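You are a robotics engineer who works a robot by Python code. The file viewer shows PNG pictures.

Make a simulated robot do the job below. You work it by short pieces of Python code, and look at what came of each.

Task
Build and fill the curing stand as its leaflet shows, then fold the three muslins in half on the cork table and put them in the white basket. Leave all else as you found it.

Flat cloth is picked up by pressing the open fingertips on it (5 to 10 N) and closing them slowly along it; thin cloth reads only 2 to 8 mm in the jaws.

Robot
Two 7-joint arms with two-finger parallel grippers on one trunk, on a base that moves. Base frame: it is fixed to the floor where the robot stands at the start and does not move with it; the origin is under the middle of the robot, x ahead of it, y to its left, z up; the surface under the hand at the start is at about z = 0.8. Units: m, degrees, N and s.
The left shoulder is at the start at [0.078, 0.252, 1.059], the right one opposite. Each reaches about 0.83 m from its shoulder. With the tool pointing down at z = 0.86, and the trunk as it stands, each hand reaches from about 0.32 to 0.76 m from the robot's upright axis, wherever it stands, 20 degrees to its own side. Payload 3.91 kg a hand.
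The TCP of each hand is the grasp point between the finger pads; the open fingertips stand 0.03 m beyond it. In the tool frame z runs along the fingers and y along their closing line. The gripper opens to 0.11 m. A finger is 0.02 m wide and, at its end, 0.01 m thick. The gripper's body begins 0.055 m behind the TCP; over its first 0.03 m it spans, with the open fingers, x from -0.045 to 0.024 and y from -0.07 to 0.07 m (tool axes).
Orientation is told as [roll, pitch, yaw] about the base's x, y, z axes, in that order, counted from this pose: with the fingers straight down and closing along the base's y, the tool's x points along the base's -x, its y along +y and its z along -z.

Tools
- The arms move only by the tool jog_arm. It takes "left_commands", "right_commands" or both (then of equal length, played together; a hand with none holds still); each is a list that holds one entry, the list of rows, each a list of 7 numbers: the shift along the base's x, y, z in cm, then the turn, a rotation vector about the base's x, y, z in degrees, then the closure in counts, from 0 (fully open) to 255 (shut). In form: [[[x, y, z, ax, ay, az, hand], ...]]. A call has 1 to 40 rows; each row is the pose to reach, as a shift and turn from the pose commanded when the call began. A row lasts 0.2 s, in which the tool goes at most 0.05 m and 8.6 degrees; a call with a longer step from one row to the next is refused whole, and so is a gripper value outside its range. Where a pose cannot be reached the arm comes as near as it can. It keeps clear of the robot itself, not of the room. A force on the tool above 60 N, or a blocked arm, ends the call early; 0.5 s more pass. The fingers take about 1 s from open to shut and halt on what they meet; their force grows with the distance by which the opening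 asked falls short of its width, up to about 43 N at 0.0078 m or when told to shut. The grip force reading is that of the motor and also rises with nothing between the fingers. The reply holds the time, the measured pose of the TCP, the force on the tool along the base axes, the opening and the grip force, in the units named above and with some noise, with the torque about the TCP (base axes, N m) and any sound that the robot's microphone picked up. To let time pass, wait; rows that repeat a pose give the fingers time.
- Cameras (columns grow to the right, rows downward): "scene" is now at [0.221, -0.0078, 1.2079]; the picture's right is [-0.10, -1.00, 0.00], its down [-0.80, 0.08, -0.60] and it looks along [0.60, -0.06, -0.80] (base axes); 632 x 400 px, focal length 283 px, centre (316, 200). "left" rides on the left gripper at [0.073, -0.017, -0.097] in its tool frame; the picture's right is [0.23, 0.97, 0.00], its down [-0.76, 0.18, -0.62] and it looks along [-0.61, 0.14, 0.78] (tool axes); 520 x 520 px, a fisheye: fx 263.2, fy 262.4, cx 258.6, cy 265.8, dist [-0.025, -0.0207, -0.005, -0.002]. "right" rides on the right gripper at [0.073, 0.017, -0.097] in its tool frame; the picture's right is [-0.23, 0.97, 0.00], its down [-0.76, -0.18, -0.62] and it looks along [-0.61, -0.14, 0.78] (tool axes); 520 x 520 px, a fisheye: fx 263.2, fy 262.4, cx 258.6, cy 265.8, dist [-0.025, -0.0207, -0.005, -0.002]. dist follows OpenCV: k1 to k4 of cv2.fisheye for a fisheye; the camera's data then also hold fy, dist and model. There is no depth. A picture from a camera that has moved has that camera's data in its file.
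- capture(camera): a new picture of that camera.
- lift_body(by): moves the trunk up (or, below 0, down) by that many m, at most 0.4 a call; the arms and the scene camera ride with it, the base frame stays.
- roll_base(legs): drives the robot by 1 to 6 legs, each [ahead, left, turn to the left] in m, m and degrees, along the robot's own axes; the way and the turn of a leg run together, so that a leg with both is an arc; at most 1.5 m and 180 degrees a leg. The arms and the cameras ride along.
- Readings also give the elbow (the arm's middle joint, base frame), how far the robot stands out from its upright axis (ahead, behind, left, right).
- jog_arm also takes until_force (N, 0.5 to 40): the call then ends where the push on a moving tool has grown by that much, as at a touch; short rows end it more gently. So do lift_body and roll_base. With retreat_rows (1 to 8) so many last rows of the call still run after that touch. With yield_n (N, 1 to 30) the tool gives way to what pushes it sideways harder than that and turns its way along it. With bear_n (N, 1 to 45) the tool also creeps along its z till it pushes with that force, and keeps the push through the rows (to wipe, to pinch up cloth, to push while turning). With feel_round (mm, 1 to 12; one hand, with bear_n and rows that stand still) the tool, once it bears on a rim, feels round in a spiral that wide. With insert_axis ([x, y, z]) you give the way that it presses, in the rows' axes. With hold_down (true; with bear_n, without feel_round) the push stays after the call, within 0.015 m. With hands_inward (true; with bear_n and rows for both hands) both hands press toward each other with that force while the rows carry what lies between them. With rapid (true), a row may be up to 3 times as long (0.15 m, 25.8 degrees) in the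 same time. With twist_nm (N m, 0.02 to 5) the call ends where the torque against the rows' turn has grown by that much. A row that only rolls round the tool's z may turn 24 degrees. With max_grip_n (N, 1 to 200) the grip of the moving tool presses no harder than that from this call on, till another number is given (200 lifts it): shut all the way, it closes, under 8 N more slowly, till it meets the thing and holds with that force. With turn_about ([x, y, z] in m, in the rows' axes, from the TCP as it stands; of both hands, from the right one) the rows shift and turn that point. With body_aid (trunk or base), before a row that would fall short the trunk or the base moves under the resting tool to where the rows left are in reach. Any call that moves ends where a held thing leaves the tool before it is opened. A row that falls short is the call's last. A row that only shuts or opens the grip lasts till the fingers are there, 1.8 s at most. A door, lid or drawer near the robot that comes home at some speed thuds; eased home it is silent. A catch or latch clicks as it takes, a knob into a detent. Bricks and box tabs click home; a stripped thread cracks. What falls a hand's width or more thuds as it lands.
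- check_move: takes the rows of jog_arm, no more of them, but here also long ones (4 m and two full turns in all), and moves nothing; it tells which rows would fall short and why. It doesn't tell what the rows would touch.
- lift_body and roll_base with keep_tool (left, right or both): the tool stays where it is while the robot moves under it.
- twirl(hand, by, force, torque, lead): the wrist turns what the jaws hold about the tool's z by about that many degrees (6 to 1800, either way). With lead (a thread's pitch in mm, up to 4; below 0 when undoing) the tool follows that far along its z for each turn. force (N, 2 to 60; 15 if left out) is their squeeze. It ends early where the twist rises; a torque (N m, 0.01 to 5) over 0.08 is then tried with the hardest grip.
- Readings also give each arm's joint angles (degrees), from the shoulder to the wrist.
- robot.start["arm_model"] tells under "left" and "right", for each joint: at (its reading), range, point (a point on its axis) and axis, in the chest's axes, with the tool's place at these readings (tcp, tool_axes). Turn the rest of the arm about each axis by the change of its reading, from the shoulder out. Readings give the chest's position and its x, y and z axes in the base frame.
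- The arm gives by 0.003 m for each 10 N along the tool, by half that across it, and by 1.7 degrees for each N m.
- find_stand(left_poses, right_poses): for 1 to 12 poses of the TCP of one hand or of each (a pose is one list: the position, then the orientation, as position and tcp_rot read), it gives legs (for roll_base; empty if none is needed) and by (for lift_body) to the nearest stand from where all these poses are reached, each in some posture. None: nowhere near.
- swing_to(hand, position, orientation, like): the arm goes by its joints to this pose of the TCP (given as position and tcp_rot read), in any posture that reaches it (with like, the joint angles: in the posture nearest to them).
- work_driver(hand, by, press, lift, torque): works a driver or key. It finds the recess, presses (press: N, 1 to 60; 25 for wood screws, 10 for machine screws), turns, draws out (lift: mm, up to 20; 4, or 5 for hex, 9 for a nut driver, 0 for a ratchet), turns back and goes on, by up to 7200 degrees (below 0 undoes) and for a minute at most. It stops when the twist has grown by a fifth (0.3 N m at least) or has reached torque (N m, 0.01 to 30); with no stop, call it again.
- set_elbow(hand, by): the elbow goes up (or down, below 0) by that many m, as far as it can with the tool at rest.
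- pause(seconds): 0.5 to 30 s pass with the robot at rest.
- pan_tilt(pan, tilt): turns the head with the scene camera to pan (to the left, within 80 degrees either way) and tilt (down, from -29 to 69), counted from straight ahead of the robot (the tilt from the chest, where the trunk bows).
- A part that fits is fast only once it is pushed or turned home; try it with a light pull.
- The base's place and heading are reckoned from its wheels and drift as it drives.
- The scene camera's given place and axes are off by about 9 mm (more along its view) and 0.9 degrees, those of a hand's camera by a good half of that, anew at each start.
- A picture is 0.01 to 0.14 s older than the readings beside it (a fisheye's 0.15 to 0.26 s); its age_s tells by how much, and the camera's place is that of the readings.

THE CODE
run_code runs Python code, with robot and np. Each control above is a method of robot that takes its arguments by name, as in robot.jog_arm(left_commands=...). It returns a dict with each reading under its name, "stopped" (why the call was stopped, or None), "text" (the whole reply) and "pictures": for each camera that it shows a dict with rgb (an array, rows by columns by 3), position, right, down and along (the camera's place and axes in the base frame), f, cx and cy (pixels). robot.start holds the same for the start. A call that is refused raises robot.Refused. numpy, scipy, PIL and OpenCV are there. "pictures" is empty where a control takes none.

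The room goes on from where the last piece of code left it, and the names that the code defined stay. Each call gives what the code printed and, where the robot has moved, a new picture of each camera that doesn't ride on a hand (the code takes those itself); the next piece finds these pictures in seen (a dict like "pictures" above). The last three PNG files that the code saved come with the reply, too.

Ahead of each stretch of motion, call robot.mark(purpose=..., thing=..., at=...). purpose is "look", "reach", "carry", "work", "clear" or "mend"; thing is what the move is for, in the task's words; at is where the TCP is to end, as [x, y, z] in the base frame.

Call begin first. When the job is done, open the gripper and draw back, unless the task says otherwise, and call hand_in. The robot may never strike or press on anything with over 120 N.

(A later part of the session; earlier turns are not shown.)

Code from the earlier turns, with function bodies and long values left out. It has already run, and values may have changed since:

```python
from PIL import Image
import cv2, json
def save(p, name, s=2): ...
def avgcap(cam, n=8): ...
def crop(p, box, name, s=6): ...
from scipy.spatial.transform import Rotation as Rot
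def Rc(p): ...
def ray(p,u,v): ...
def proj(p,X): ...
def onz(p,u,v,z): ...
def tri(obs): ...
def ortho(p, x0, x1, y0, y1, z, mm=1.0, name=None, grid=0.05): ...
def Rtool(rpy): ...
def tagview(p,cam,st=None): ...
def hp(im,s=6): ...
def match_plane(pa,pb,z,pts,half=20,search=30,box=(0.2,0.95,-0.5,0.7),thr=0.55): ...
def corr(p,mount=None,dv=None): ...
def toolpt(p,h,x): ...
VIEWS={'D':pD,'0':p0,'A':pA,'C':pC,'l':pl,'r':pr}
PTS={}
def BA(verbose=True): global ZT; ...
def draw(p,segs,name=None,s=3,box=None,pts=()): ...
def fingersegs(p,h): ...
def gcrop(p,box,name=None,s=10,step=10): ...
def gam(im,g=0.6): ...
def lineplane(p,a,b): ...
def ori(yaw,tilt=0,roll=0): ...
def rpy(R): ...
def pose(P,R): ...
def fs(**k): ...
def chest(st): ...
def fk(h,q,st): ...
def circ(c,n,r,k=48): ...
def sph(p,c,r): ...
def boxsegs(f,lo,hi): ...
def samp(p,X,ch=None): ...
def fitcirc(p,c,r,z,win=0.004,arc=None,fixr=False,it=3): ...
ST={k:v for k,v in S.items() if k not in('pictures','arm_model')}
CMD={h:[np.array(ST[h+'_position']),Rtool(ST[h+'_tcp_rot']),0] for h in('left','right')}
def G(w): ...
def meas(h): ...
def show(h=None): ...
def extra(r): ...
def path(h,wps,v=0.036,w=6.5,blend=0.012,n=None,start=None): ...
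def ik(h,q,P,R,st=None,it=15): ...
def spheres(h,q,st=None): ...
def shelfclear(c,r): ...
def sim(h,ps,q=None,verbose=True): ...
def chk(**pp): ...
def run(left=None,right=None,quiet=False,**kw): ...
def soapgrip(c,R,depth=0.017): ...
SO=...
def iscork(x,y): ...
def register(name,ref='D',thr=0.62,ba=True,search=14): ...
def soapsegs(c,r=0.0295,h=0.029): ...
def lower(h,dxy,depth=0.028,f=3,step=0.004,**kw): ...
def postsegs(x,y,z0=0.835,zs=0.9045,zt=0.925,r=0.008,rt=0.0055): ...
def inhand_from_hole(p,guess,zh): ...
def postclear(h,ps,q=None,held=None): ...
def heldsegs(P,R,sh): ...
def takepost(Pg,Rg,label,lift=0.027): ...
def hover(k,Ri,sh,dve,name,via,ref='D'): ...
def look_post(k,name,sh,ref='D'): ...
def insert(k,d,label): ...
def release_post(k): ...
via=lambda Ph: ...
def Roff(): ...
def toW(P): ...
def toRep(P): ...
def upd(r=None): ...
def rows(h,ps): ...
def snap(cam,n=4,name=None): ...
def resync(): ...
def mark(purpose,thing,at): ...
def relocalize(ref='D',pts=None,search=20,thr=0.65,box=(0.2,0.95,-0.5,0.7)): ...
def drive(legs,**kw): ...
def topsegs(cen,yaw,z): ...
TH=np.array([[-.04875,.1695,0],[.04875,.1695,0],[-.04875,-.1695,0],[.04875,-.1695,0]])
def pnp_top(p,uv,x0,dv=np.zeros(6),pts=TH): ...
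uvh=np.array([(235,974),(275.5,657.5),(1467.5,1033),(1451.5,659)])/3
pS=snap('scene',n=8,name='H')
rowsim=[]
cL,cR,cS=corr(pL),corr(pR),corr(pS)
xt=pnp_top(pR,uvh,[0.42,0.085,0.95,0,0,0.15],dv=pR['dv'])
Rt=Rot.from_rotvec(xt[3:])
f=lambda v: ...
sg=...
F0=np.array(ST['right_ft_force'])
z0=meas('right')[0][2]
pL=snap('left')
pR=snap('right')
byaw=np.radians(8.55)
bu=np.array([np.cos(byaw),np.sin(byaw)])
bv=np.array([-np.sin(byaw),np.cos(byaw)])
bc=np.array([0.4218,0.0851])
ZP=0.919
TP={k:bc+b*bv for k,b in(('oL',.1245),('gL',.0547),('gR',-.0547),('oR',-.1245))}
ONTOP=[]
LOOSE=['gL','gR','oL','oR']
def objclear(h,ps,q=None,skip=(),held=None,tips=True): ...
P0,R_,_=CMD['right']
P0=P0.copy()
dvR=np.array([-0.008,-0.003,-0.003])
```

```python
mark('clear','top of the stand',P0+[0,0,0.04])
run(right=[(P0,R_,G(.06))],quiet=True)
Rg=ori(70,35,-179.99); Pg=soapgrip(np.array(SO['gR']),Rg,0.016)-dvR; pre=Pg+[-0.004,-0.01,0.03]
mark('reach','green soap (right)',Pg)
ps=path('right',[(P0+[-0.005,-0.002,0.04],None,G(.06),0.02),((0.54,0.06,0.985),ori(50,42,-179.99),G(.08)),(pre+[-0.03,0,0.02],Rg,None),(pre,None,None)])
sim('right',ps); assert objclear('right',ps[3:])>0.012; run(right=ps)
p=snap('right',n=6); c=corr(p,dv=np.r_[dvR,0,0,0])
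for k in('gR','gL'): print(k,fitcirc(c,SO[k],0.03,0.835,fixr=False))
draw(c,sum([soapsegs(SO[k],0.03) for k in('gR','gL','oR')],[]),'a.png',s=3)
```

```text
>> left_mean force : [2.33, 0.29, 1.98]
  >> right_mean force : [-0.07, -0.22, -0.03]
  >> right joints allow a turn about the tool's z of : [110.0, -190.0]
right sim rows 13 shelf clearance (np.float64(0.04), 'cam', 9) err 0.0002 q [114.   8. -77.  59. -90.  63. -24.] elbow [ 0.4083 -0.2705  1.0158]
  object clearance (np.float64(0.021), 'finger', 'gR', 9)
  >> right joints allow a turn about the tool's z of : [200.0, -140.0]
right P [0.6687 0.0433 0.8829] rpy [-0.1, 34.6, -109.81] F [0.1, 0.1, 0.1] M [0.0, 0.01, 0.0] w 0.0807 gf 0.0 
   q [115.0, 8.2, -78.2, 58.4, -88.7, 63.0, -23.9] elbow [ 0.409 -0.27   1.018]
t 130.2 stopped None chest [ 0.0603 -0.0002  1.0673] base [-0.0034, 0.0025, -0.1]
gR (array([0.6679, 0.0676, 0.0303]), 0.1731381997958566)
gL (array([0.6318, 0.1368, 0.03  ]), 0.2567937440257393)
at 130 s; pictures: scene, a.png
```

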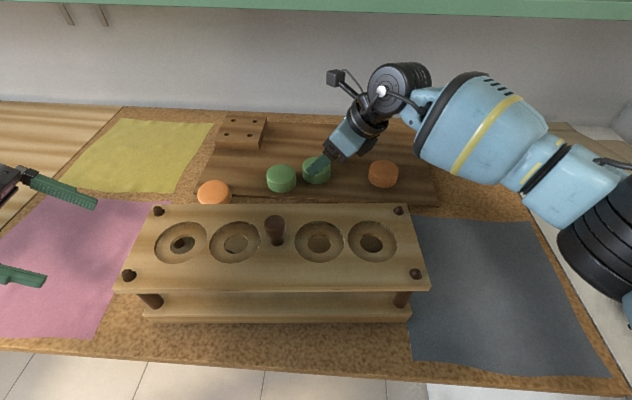

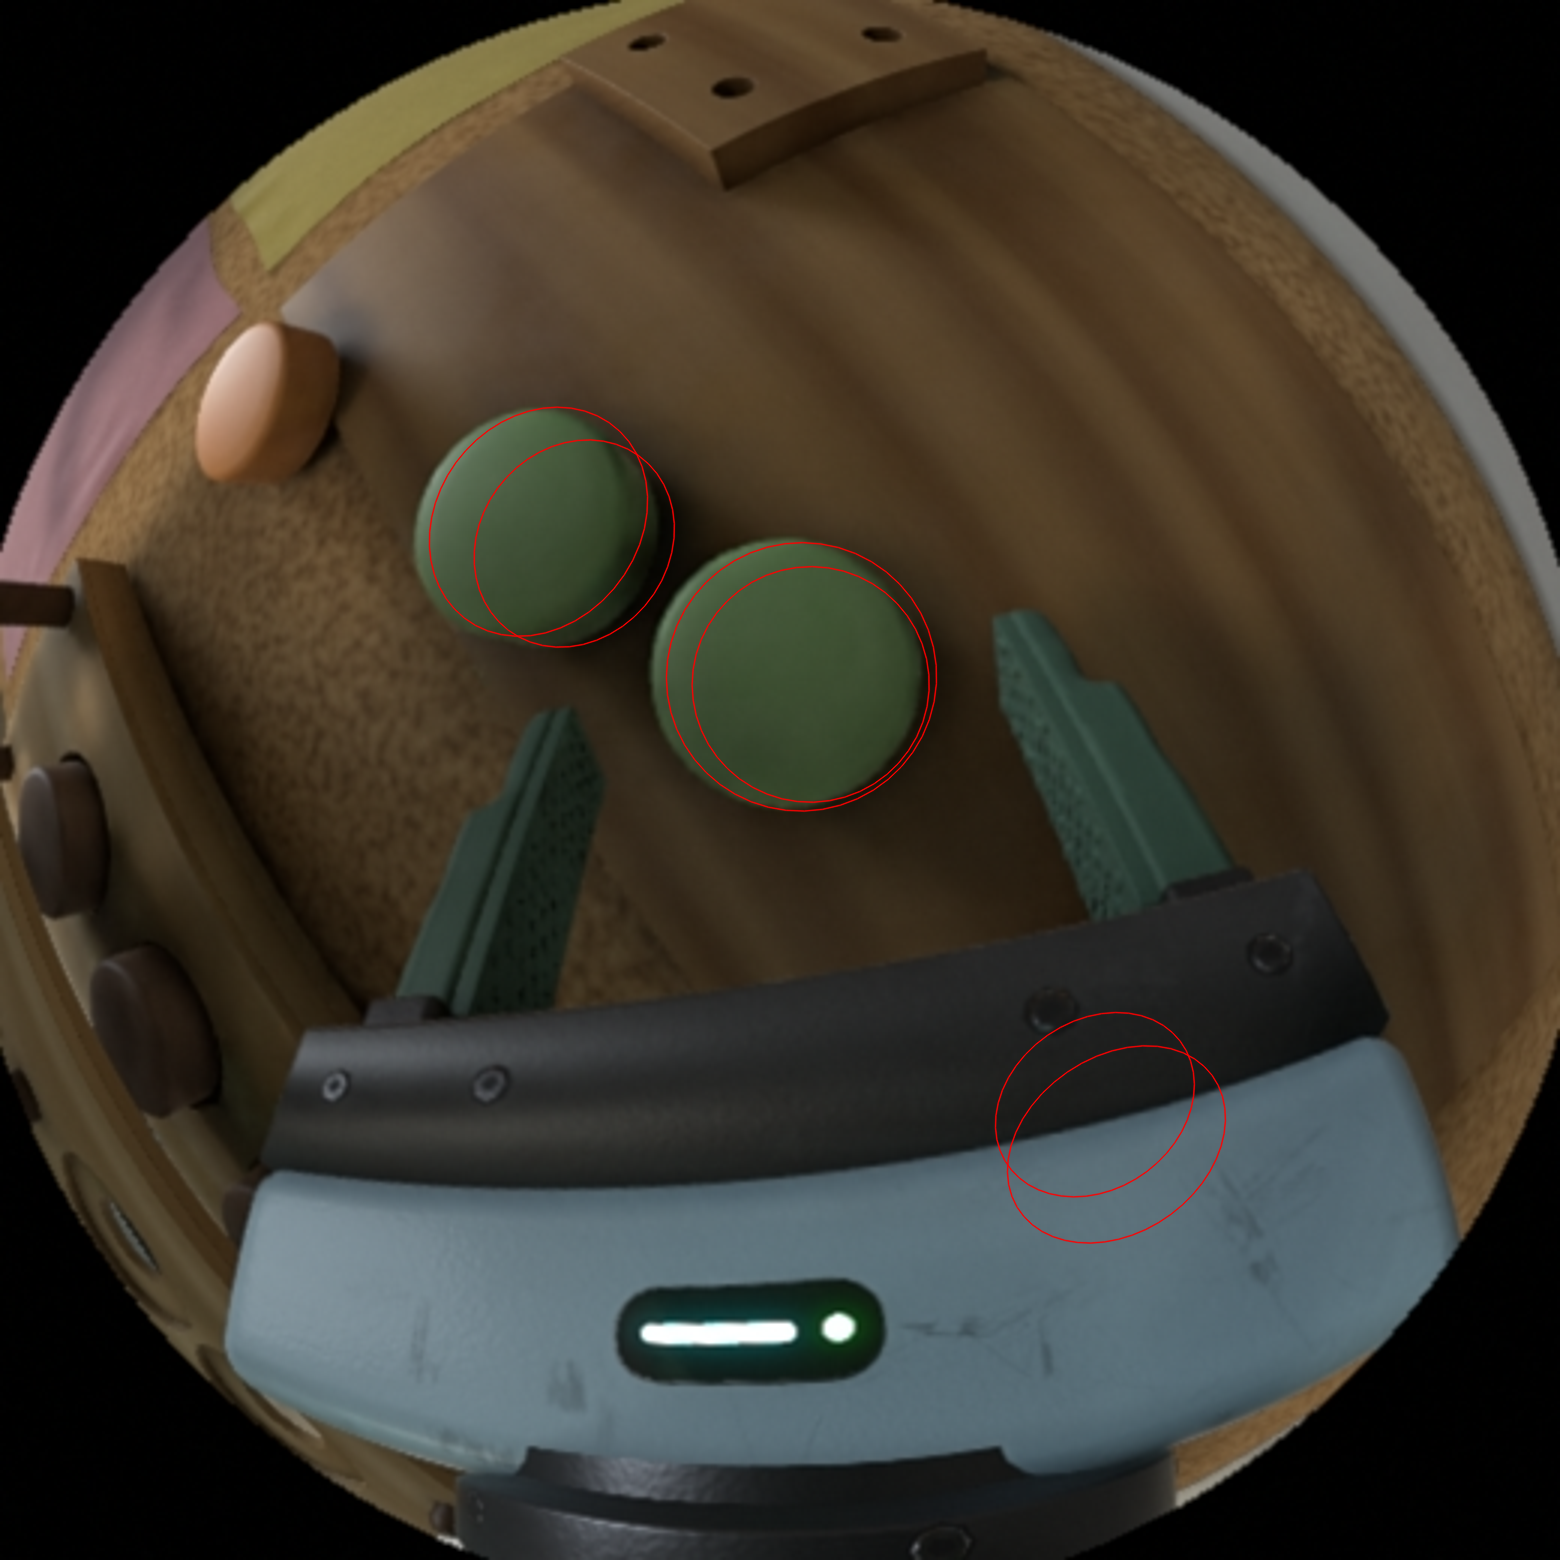

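```python
def grabsoap(h,k,c_rep,Rg,label):
    Pg=soapgrip(np.array(c_rep),Rg,0.016); mark('reach',label,Pg)
    ps=path(h,[(Pg,Rg,G(.078))],v=0.02); ps+=[(Pg,Rg,255)]
    run(**{h:ps},max_grip_n=18); assert 0.055<ST[h+'_grip_width']<0.063
    P,R=meas(h); inh=R.T@(np.array(c_rep)-P); inh[1]=0; LOOSE.remove(k); return Pg,inh
def lookpocket(h,k,inh,others,dv0):
    """fit the arm's offset from the visible empty pockets of the top"""
    p=snap(h,n=6); c=corr(p,dv=np.r_[dv0,0,0,0]); P,R=meas(h); out=[]
    for o,arc in others:
        f,res=fitcirc(c,TP[o],0.0323,ZP,win=0.005,arc=arc); print(' pocket',o,(f[:2]-TP[o])*1000,'r',round(f[2],4),'res',round(res,2)); out.append(f)
    sc=P+R@inh+dv0; f,res=fitcirc(c,sc,0.03,sc[2]-0.0015,win=0.004); print(' held soap model-target',(sc[:2]-TP[k])*1000,'seen-target',(f[:2]-TP[k])*1000,'r',round(f[2],4),round(res,2))
    draw(c,soapsegs(sc,0.03)+[circ((*TP[o],ZP),(0,0,1),0.0323) for o in TP]+[circ((*PTS[o][:2],0.9275),(0,0,1),0.004) for o in('NL','NR','FL','FR')]+[circ((*bc,ZP+0.0375),(0,0,1),0.012)],'a.png',s=3)
    return p,c
Pg,inh=grabsoap('right','gR',np.array([0.668,0.0672,0.8365])-dvR,Rg,'green soap (right)')
Rp=ori(80,35,-179.99); dv2=np.array([-0.003,-0.002,-0.002])
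Ph=np.array([*TP['gR'],ZP+0.029+0.010])-dv2-Rp@inh
mark('carry','green soap to the inner right pocket of the top',Ph-[0,0,0.017])
ps=path('right',[(Pg+[-0.004,-0.004,0.038],None,None,0.025),((0.585,0.035,0.93),None,None),((0.54,0.02,0.985),Rp,None),(Ph+[0.01,0,0.01],None,None),(Ph,None,None,0.02)])
sim('right',ps); assert objclear('right',ps[2:-3],held=inh)>0.008; run(right=ps)
p,c=lookpocket('right','gR',inh,[('gL',None),('oL',None)],dv2)
```

```text
>> right joints allow a turn about the tool's z of : [200.0, -140.0]
right P [0.6704 0.0552 0.8534] rpy [0.0, 34.5, -109.91] F [0.1, 0.3, 0.0] M [-0.02, 0.01, -0.02] w 0.0577 gf 14.7 
   q [112.6, 5.7, -79.1, 55.2, -89.8, 60.6, -25.2] elbow [ 0.408 -0.256  1.004]
t 132.9 stopped None chest [ 0.0604 -0.0001  1.0672] base [-0.0034, 0.0026, -0.1]
right sim rows 12 shelf clearance (np.float64(0.038), 'wrist', 2) err 0.0001 q [122.  29. -76. 119. -90.  68.  11.] elbow [ 0.3819 -0.3894  1.0597]
  object clearance (np.float64(0.023), 'held', 'stand', 6)
  >> right joints allow a turn about the tool's z of : [160.0, -180.0]
right P [0.4298 0.0171 0.9731] rpy [-0.1, 34.5, -100.21] F [-0.1, 0.0, -0.6] M [-0.03, 0.01, 0.0] w 0.0577 gf 14.6 
   q [122.4, 29.2, -76.7, 118.7, -89.8, 67.7, 10.8] elbow [ 0.382 -0.389  1.064]
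t 135.6 stopped None chest [0.0602 0.0001 1.0688] base [-0.0034, 0.0026, -0.1]
 pocket gL [-2.5245  0.1779] r 0.0323 res 0.12
 pocket oL [-2.7471 -0.447 ] r 0.0323 res 0.21
 held soap model-target [-0.2836 -0.0975] seen-target [-0.5535 -0.9729] r 0.0303 0.15
at 136 s; pictures: scene, a.png
```

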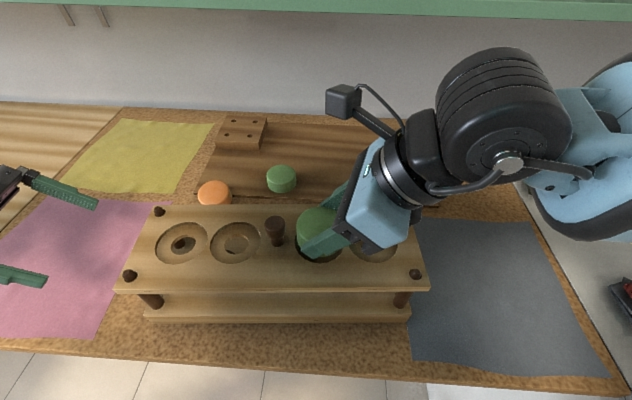

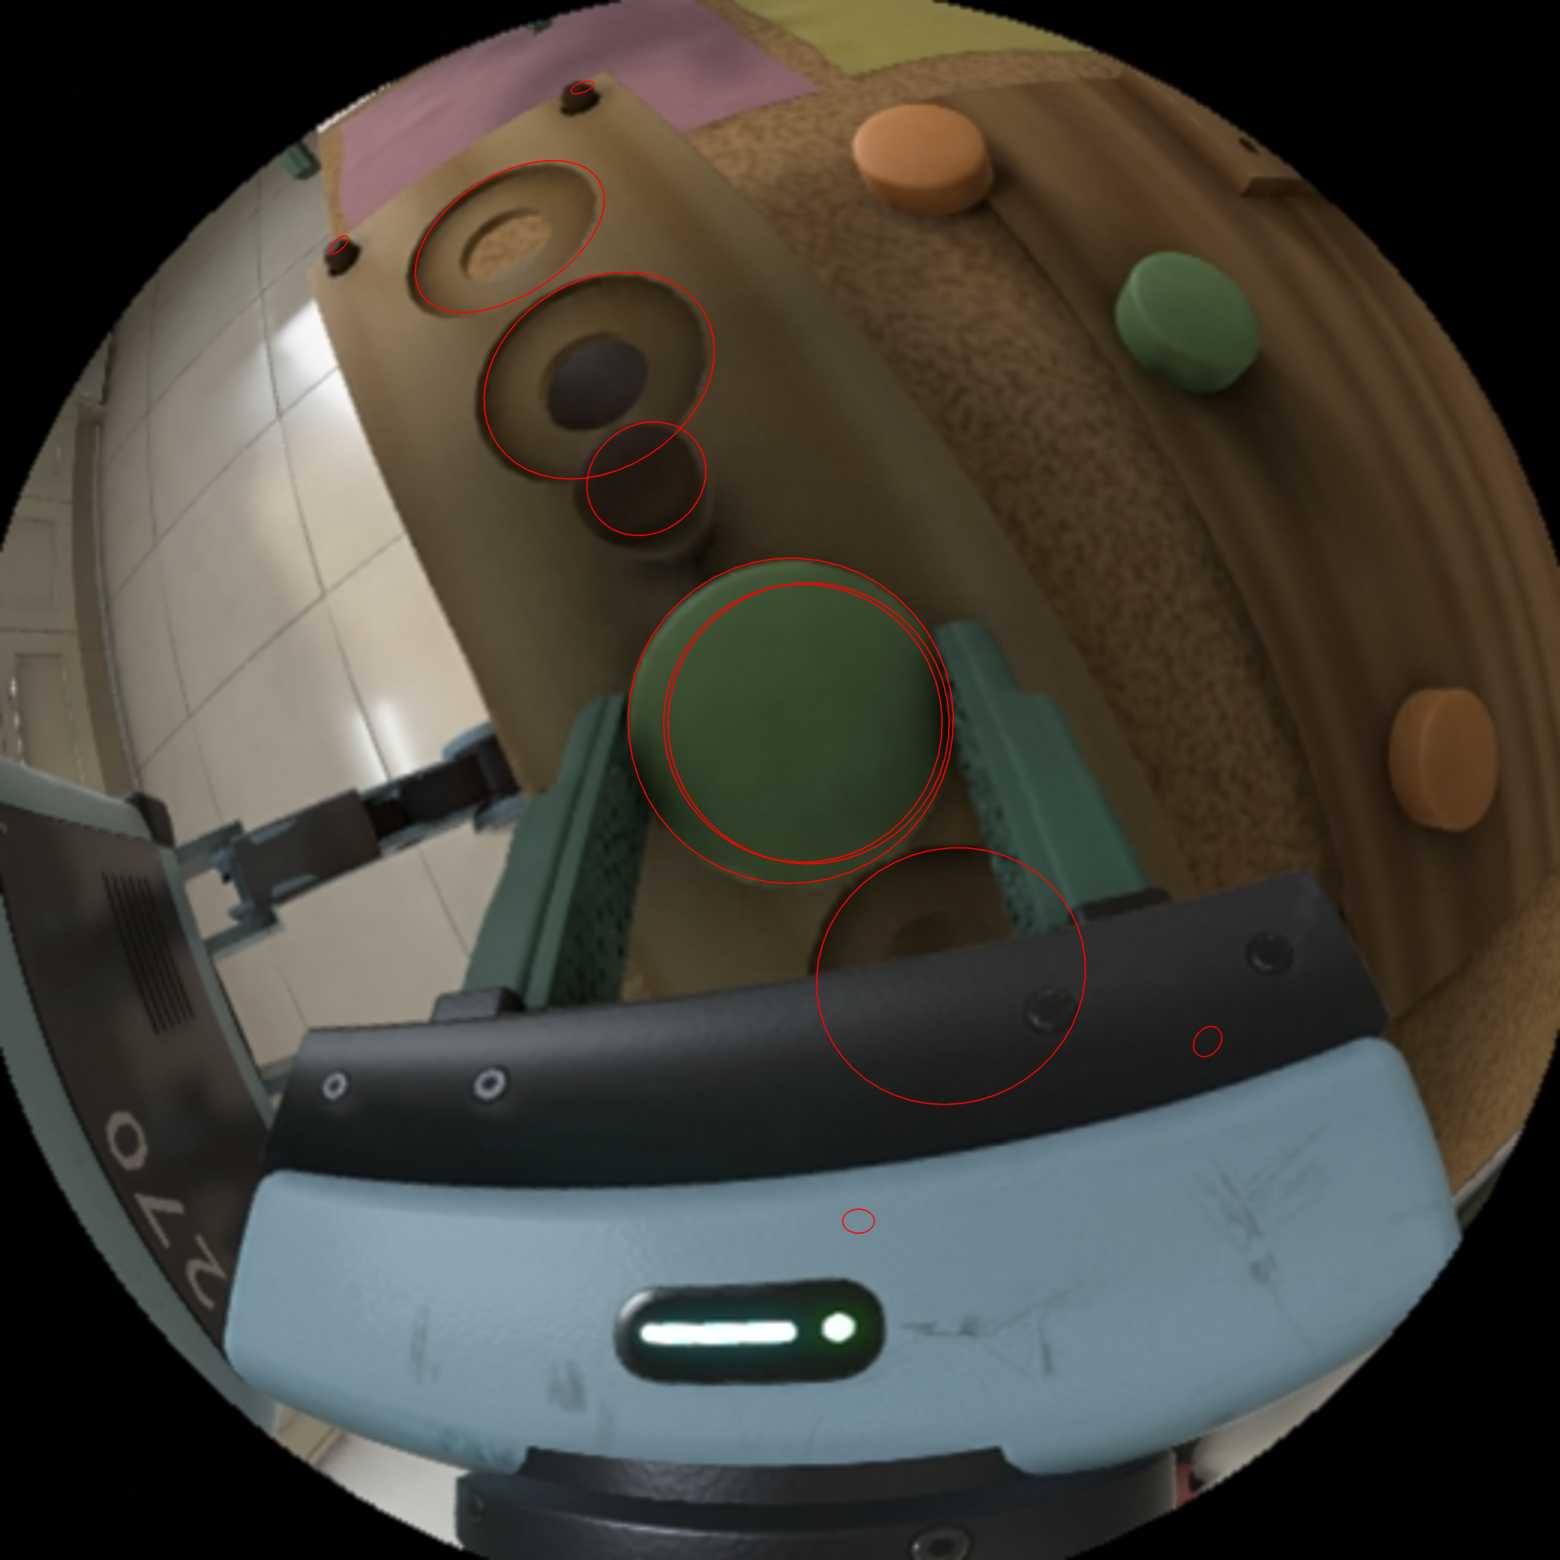

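```python
z0=meas('right')[0][2]
r=lower('right',(-0.0017,0.0011),depth=0.024,f=3.5)
P,R=meas('right'); print('sank',z0-P[2],'soap top',(P+R@inh+dv2)[2])
pL=snap('left'); Image.fromarray(gam(gcrop(pL,(160,215,320,310),s=8),0.7)).save('a.png')
```

```text
>> right joints allow a turn about the tool's z of : [160.0, -180.0]
  >> stopped in row 6 (right hand) : the force on the tool changed by as much as was asked; the commanded pose now lies on the row's line, as far along as the tool got
right P [0.4281 0.0187 0.9568] rpy [0.0, 34.5, -100.11] F [0.1, 0.0, 0.3] M [-0.01, 0.04, 0.02] w 0.0577 gf 14.6 
   q [120.7, 29.3, -77.9, 119.5, -92.2, 66.6, 11.3] elbow [ 0.381 -0.389  1.055]
t 137.4 stopped stopped in row 6 (right hand): the force on the tool changed by as much as was asked; the commanded pose now lies on the row's line, as far along as the tool got chest [ 0.06   -0.      1.0688] base [-0.0034, 0.0026, -0.1]
sank 0.01629999999999998 soap top 0.9409
at 137 s; pictures: scene, a.png
```

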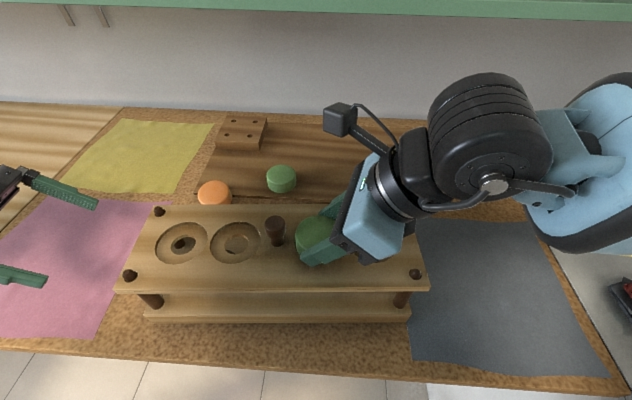

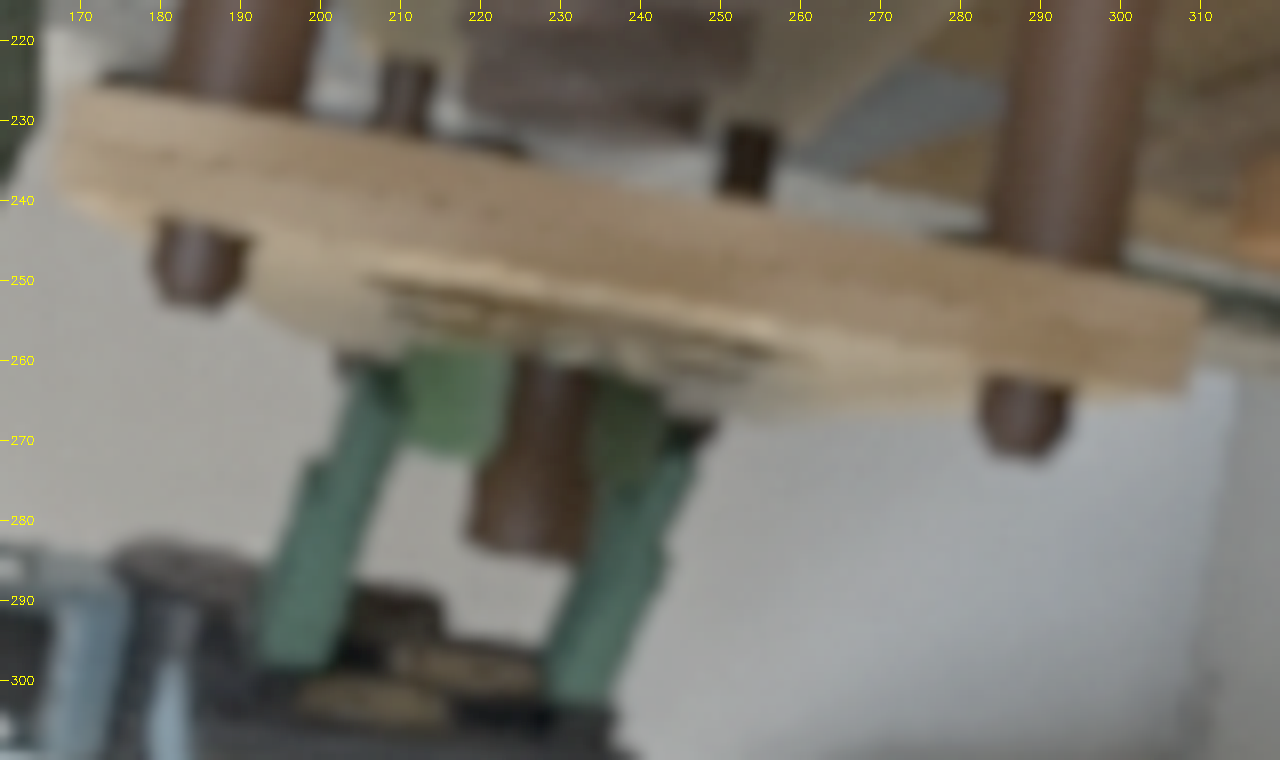

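```python
P0,R_,_=CMD['right']; P0=P0.copy()
mark('clear','green soap (right)',P0+[0,0,0.04])
run(right=[(P0,R_,G(.076))],quiet=True); ONTOP.append('gR')
RgR=ori(60,35,-179.99); dvR=np.array([-0.006,-0.004,-0.003]); PgR=soapgrip(np.array(SO['oR']),RgR,0.016)-dvR; pre=PgR+[-0.004,-0.01,0.03]
mark('reach','orange soap (right)',PgR)
ps=path('right',[(P0+[0,-0.01,0.04],None,G(.078),0.02),((0.55,-0.06,0.985),RgR,G(.08)),(pre+[-0.03,0,0.02],None,None),(pre,None,None)])
sim('right',ps); assert objclear('right',ps[3:])>0.012; run(right=ps)
dvL=np.array([-0.0005,0.003,0.0]); RgL=ori(-75,25); PgL=soapgrip(np.array(SO['gL']),RgL,0.016)-dvL; pre=PgL+[-0.003,0.008,0.03]
mark('reach','green soap (left)',PgL)
ps=path('left',[((0.52,0.345,0.935),ori(-78,38),G(.08)),(pre+[-0.025,0.04,0.012],RgL,None),(pre,None,None)])
sim('left',ps); assert objclear('left',ps)>0.012; run(left=ps)
p=snap('left',n=6); c=corr(p,dv=np.r_[dvL,0,0,0]); print(fitcirc(c,SO['gL'],0.03,0.835))
draw(c,soapsegs(SO['gL'],0.03),'a.png',s=3,box=(100,100,420,340))
```

```text
>> left_mean force : [2.33, -0.16, 2.09]
  >> right_mean force : [0.25, 0.09, -0.09]
  >> right joints allow a turn about the tool's z of : [160.0, -180.0]
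right sim rows 13 shelf clearance (np.float64(0.037), 'cam', 8) err 0.0001 q [114.  28. -78.  74. -89.  61. -18.] elbow [ 0.381  -0.3843  1.0171]
  object clearance (np.float64(0.021), 'finger', 'topgR', 1)
  >> right joints allow a turn about the tool's z of : [190.0, -150.0]
right P [ 0.6751 -0.0969  0.8832] rpy [-0.2, 35.1, -119.71] F [0.2, 0.1, 0.1] M [-0.03, 0.04, 0.02] w 0.0788 gf 0.1 
   q [112.9, 28.2, -76.9, 73.7, -89.9, 62.2, -18.5] elbow [ 0.381 -0.383  1.014]
t 140.9 stopped None chest [ 0.06   -0.      1.0689] base [-0.0034, 0.0025, -0.1]
left sim rows 12 shelf clearance (np.float64(0.028), 'wrist', 10) err 0.0001 q [120.  35. -86.  79. 101. -70. -33.] elbow [0.367  0.4176 1.0465]
  object clearance (np.float64(0.02), 'finger', 'gL', 11)
  >> left joints allow a turn about the tool's z of : [140.0, -210.0]
left P [0.6306 0.1495 0.8821] rpy [-0.3, -25.0, -75.11] F [0.9, -0.3, 1.1] M [0.09, 0.11, -0.04] w 0.0799 gf 0.0 
   q [119.7, 34.7, -85.9, 78.3, 101.0, -71.0, -33.7] elbow [0.367 0.417 1.045]
t 143.8 stopped None chest [0.0601 0.0001 1.0683] base [-0.0034, 0.0026, -0.1]
(array([0.6376, 0.132 , 0.0311]), 0.4440443755009629)
at 144 s; pictures: scene, a.png
```

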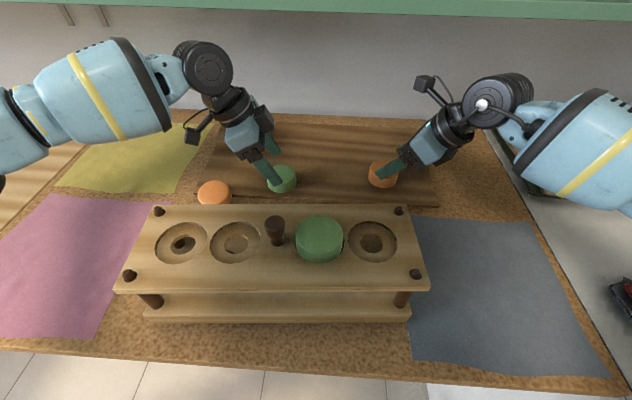

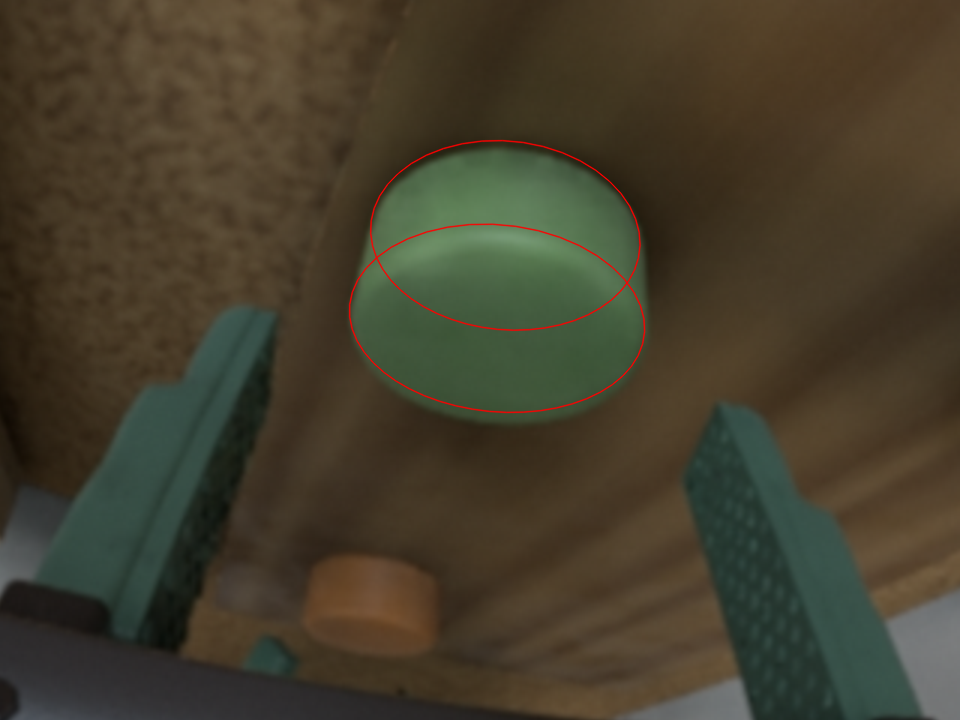

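```python
Pg,inh=grabsoap('left','gL',np.array([0.6368,0.1327,0.8375])-dvL,RgL,'green soap (left)')
Rp=ori(-78,25); dv2=np.array([0.0015,0.001,0.0])
Ph=np.array([*TP['gL'],ZP+0.029+0.010])-dv2-Rp@inh
mark('carry','green soap to the inner left pocket of the top',Ph-[0,0,0.017])
ps=path('left',[(Pg+[-0.012,0,0.028],None,None,0.025),((0.565,0.15,0.915),None,None),((0.53,0.155,0.985),Rp,None),(Ph+[0.01,0,0.01],None,None),(Ph,None,None,0.02)])
sim('left',ps); assert objclear('left',ps[2:-3],held=inh)>0.008; run(left=ps)
p,c=lookpocket('left','gL',inh,[('oL',None),('gL',(60,140))],dv2)
pS=snap('scene'); draw(corr(pS),soapsegs(meas('left')[0]+meas('left')[1]@inh+dv2,0.03)+[circ((*TP[o],ZP),(0,0,1),0.0323) for o in TP],'b.png',s=6,box=(140,190,410,290));
```

```text
>> left joints allow a turn about the tool's z of : [130.0, -210.0]
left P [0.6346 0.1403 0.8527] rpy [-0.3, -25.0, -75.01] F [0.9, 0.1, 1.2] M [0.08, 0.12, -0.05] w 0.0573 gf 14.6 
   q [118.0, 33.1, -88.1, 76.7, 100.5, -67.5, -34.5] elbow [0.372 0.409 1.035]
t 146.2 stopped None chest [ 0.0602 -0.0001  1.0679] base [-0.0034, 0.0026, -0.1]
left sim rows 11 shelf clearance (np.float64(0.036), 'wrist', 1) err 0.0001 q [132.  56. -83. 129. 105. -73.  -4.] elbow [0.2839 0.5117 1.0944]
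  object clearance (np.float64(0.021), 'held', 'stand', 5)
  >> left joints allow a turn about the tool's z of : [170.0, -180.0]
left P [0.4106 0.1489 0.9728] rpy [-0.1, -24.8, -78.11] F [1.2, -0.2, 0.3] M [0.1, 0.16, -0.06] w 0.0573 gf 14.8 
   q [131.5, 55.9, -82.4, 129.1, 105.1, -73.6, -3.8] elbow [0.286 0.511 1.094]
t 148.9 stopped None chest [ 0.0603 -0.0001  1.0681] base [-0.0034, 0.0025, -0.1]
 pocket oL [ 1.5228 -1.6759] r 0.0326 res 0.23
 pocket gL [ 1.1959 -2.0452] r 0.0329 res 0.14
 held soap model-target [ 0.6129 -0.031 ] seen-target [ 2.2994 -2.9949] r 0.0297 0.56
at 149 s; pictures: scene, a.png, b.png
```

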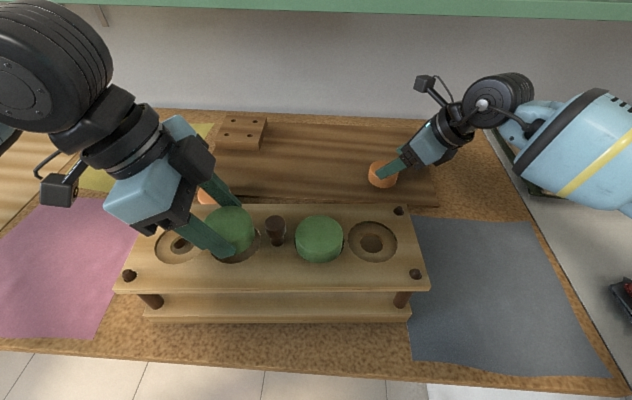

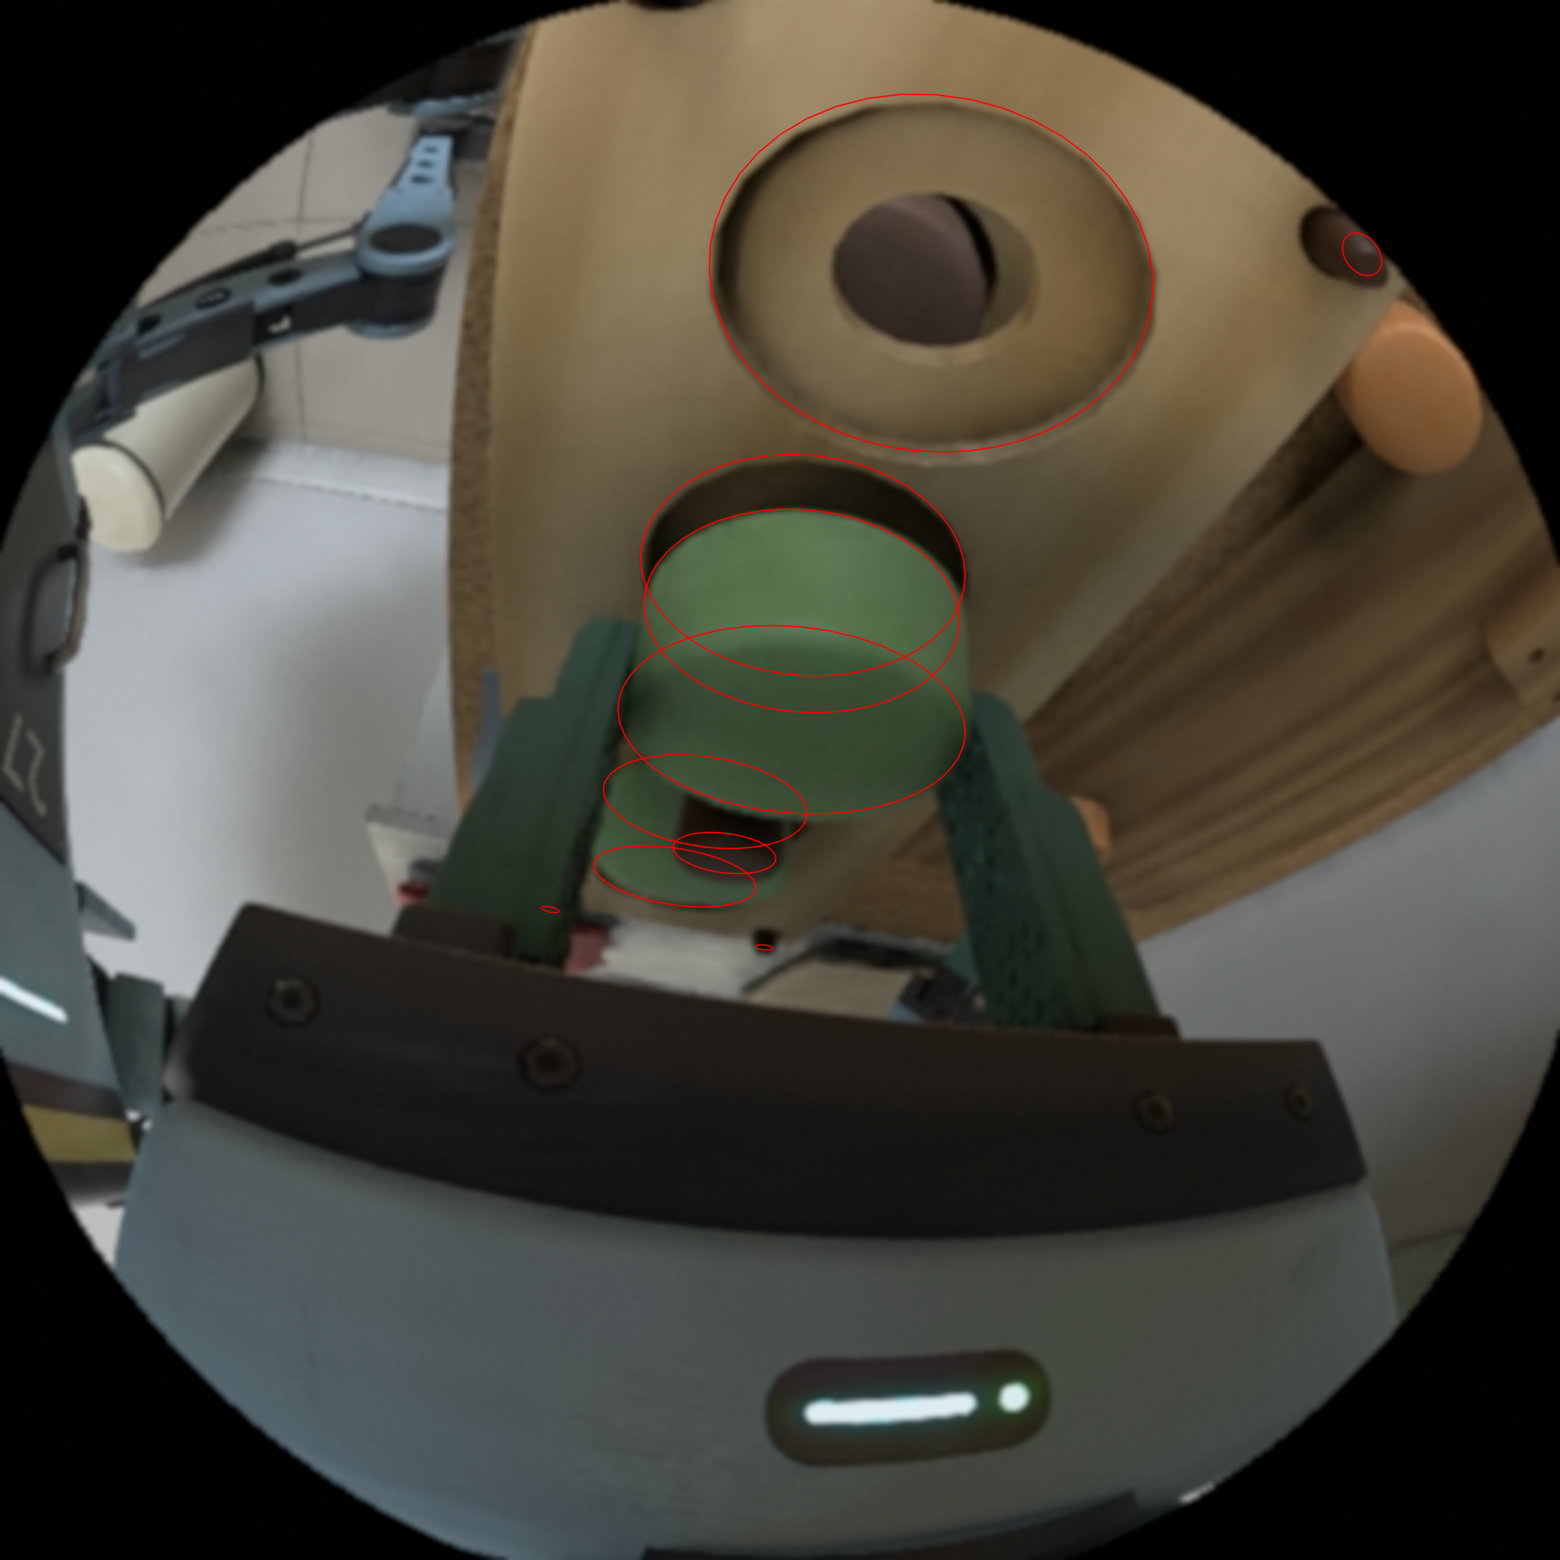

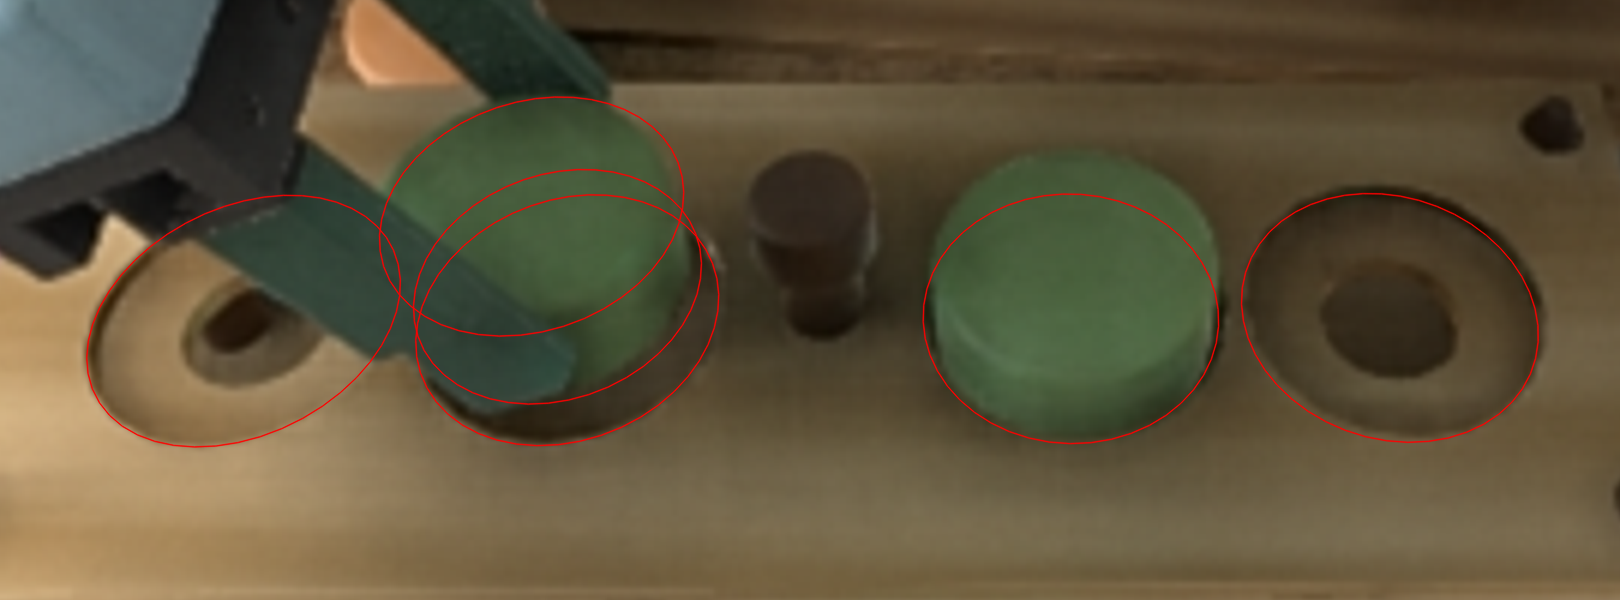

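```python
z0=meas('left')[0][2]
r=lower('left',(0.0,-0.001),depth=0.024,f=3.5)
P,R=meas('left'); print('sank',z0-P[2],'soap top',(P+R@inh+dv2)[2])
p=snap('left'); Image.fromarray(gam(gcrop(p,(180,140,350,300),s=6),0.7)).save('a.png')
```

```text
>> left joints allow a turn about the tool's z of : [170.0, -180.0]
  >> stopped in row 6 (left hand) : the force on the tool changed by as much as was asked; the commanded pose now lies on the row's line, as far along as the tool got
left P [0.4104 0.1475 0.9567] rpy [-0.1, -24.8, -78.11] F [0.8, 0.0, 1.3] M [0.07, 0.1, -0.05] w 0.0573 gf 14.7 
   q [129.4, 56.0, -83.3, 129.9, 102.5, -72.2, -3.5] elbow [0.286 0.512 1.086]
t 150.6 stopped stopped in row 6 (left hand): the force on the tool changed by as much as was asked; the commanded pose now lies on the row's line, as far along as the tool got chest [ 0.0601 -0.0001  1.0681] base [-0.0034, 0.0026, -0.1]
sank 0.016100000000000003 soap top 0.941461562938685
at 151 s; pictures: scene, a.png
```

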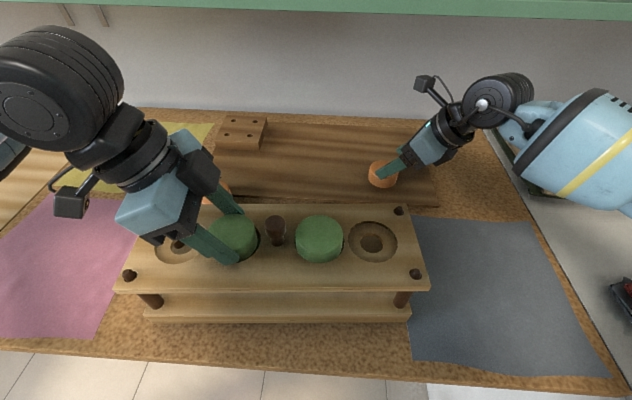

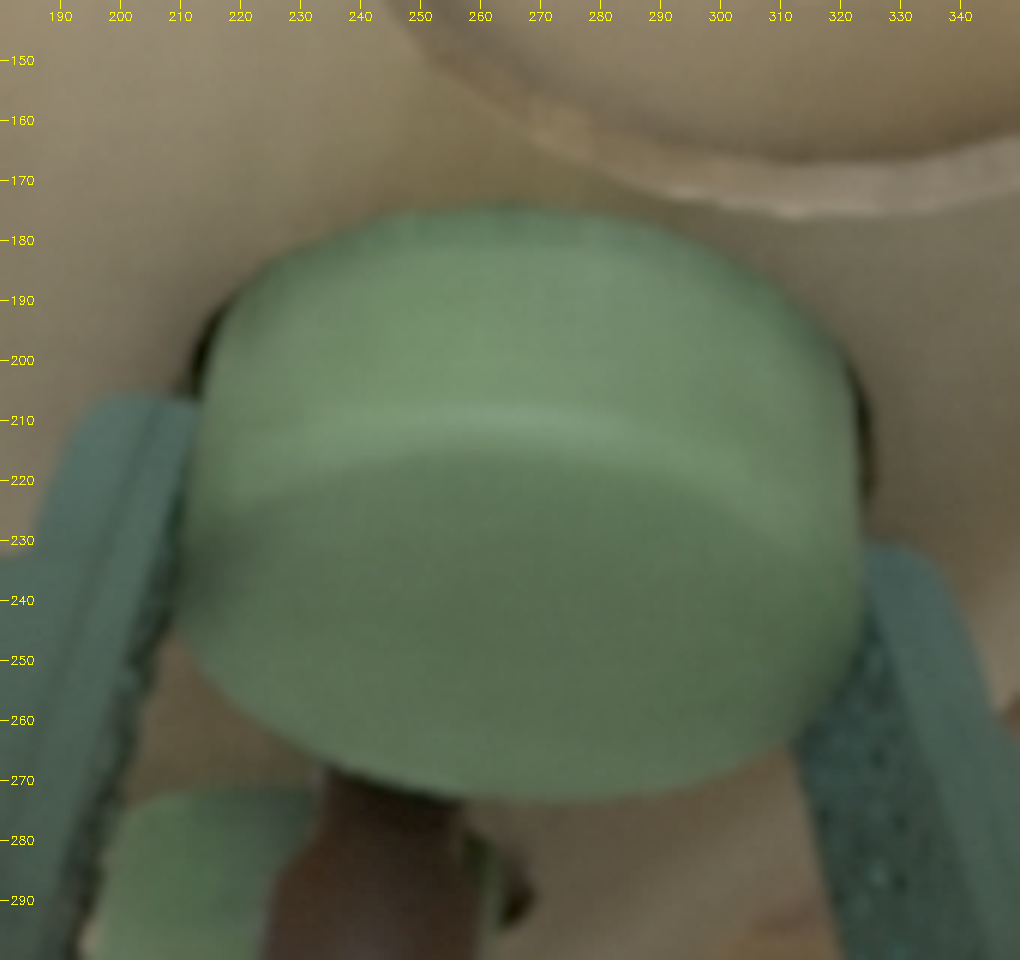

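```python
P0,R_,_=CMD['left']; P0=P0.copy()
mark('clear','green soap (left)',P0+[0,0,0.04])
run(left=[(P0,R_,G(.076))],quiet=True); ONTOP.append('gL')
dvL=np.array([0.0,0.002,-0.001]); RgL=ori(-84,25); PgL=soapgrip(np.array(SO['oL']),RgL,0.016)-dvL; pre=PgL+[0,0.006,0.032]
mark('reach','orange soap (left)',PgL)
ps=path('left',[(P0+[0,0.008,0.04],None,G(.078),0.02),((0.545,0.24,0.99),RgL,G(.084)),(pre+[0,0,0.03],None,None),(pre,None,None)])
sim('left',ps); assert objclear('left',ps[3:])>0.012; run(left=ps)
p=snap('left',n=6); c=corr(p,dv=np.r_[dvL,0,0,0]); print(fitcirc(c,SO['oL'],0.03,0.833))
a=draw(c,soapsegs(SO['oL'],0.03),None,s=4,box=(160,110,370,320))
p=snap('right',n=6); c=corr(p,dv=np.r_[dvR,0,0,0]); fR=fitcirc(c,SO['oR'],0.03,0.835,win=0.007); print(fR)
b=draw(c,soapsegs(SO['oR'],0.03),None,s=4,box=(160,110,370,320)); Image.fromarray(np.hstack([a,b])).save('a.png')
```

```text
>> left_mean force : [0.88, -0.23, 0.97]
  >> right_mean force : [-0.04, -0.3, 0.15]
  >> left joints allow a turn about the tool's z of : [170.0, -180.0]
left sim rows 12 shelf clearance (np.float64(0.038), 'wrist', 8) err 0.0001 q [119.  55. -85.  92. 107. -75. -50.] elbow [0.292  0.5075 1.0453]
  object clearance (np.float64(0.022), 'finger', 'oL', 8)
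  >> left joints allow a turn about the tool's z of : [120.0, -240.0]
left P [0.5649 0.27   0.8825] rpy [0.1, -25.0, -84.01] F [1.0, -0.4, 0.9] M [0.1, 0.12, -0.05] w 0.0836 gf 0.1 
   q [117.4, 55.0, -83.7, 91.6, 106.0, -75.6, -49.7] elbow [0.292 0.508 1.044]
t 153.9 stopped None chest [ 0.0598 -0.0001  1.0703] base [-0.0034, 0.0026, -0.1]
(array([0.5706, 0.2525, 0.0303]), 0.8068099230070002)
(array([ 0.6797, -0.0754,  0.0305]), 0.15817541068377847)
at 154 s; pictures: scene, a.png
```

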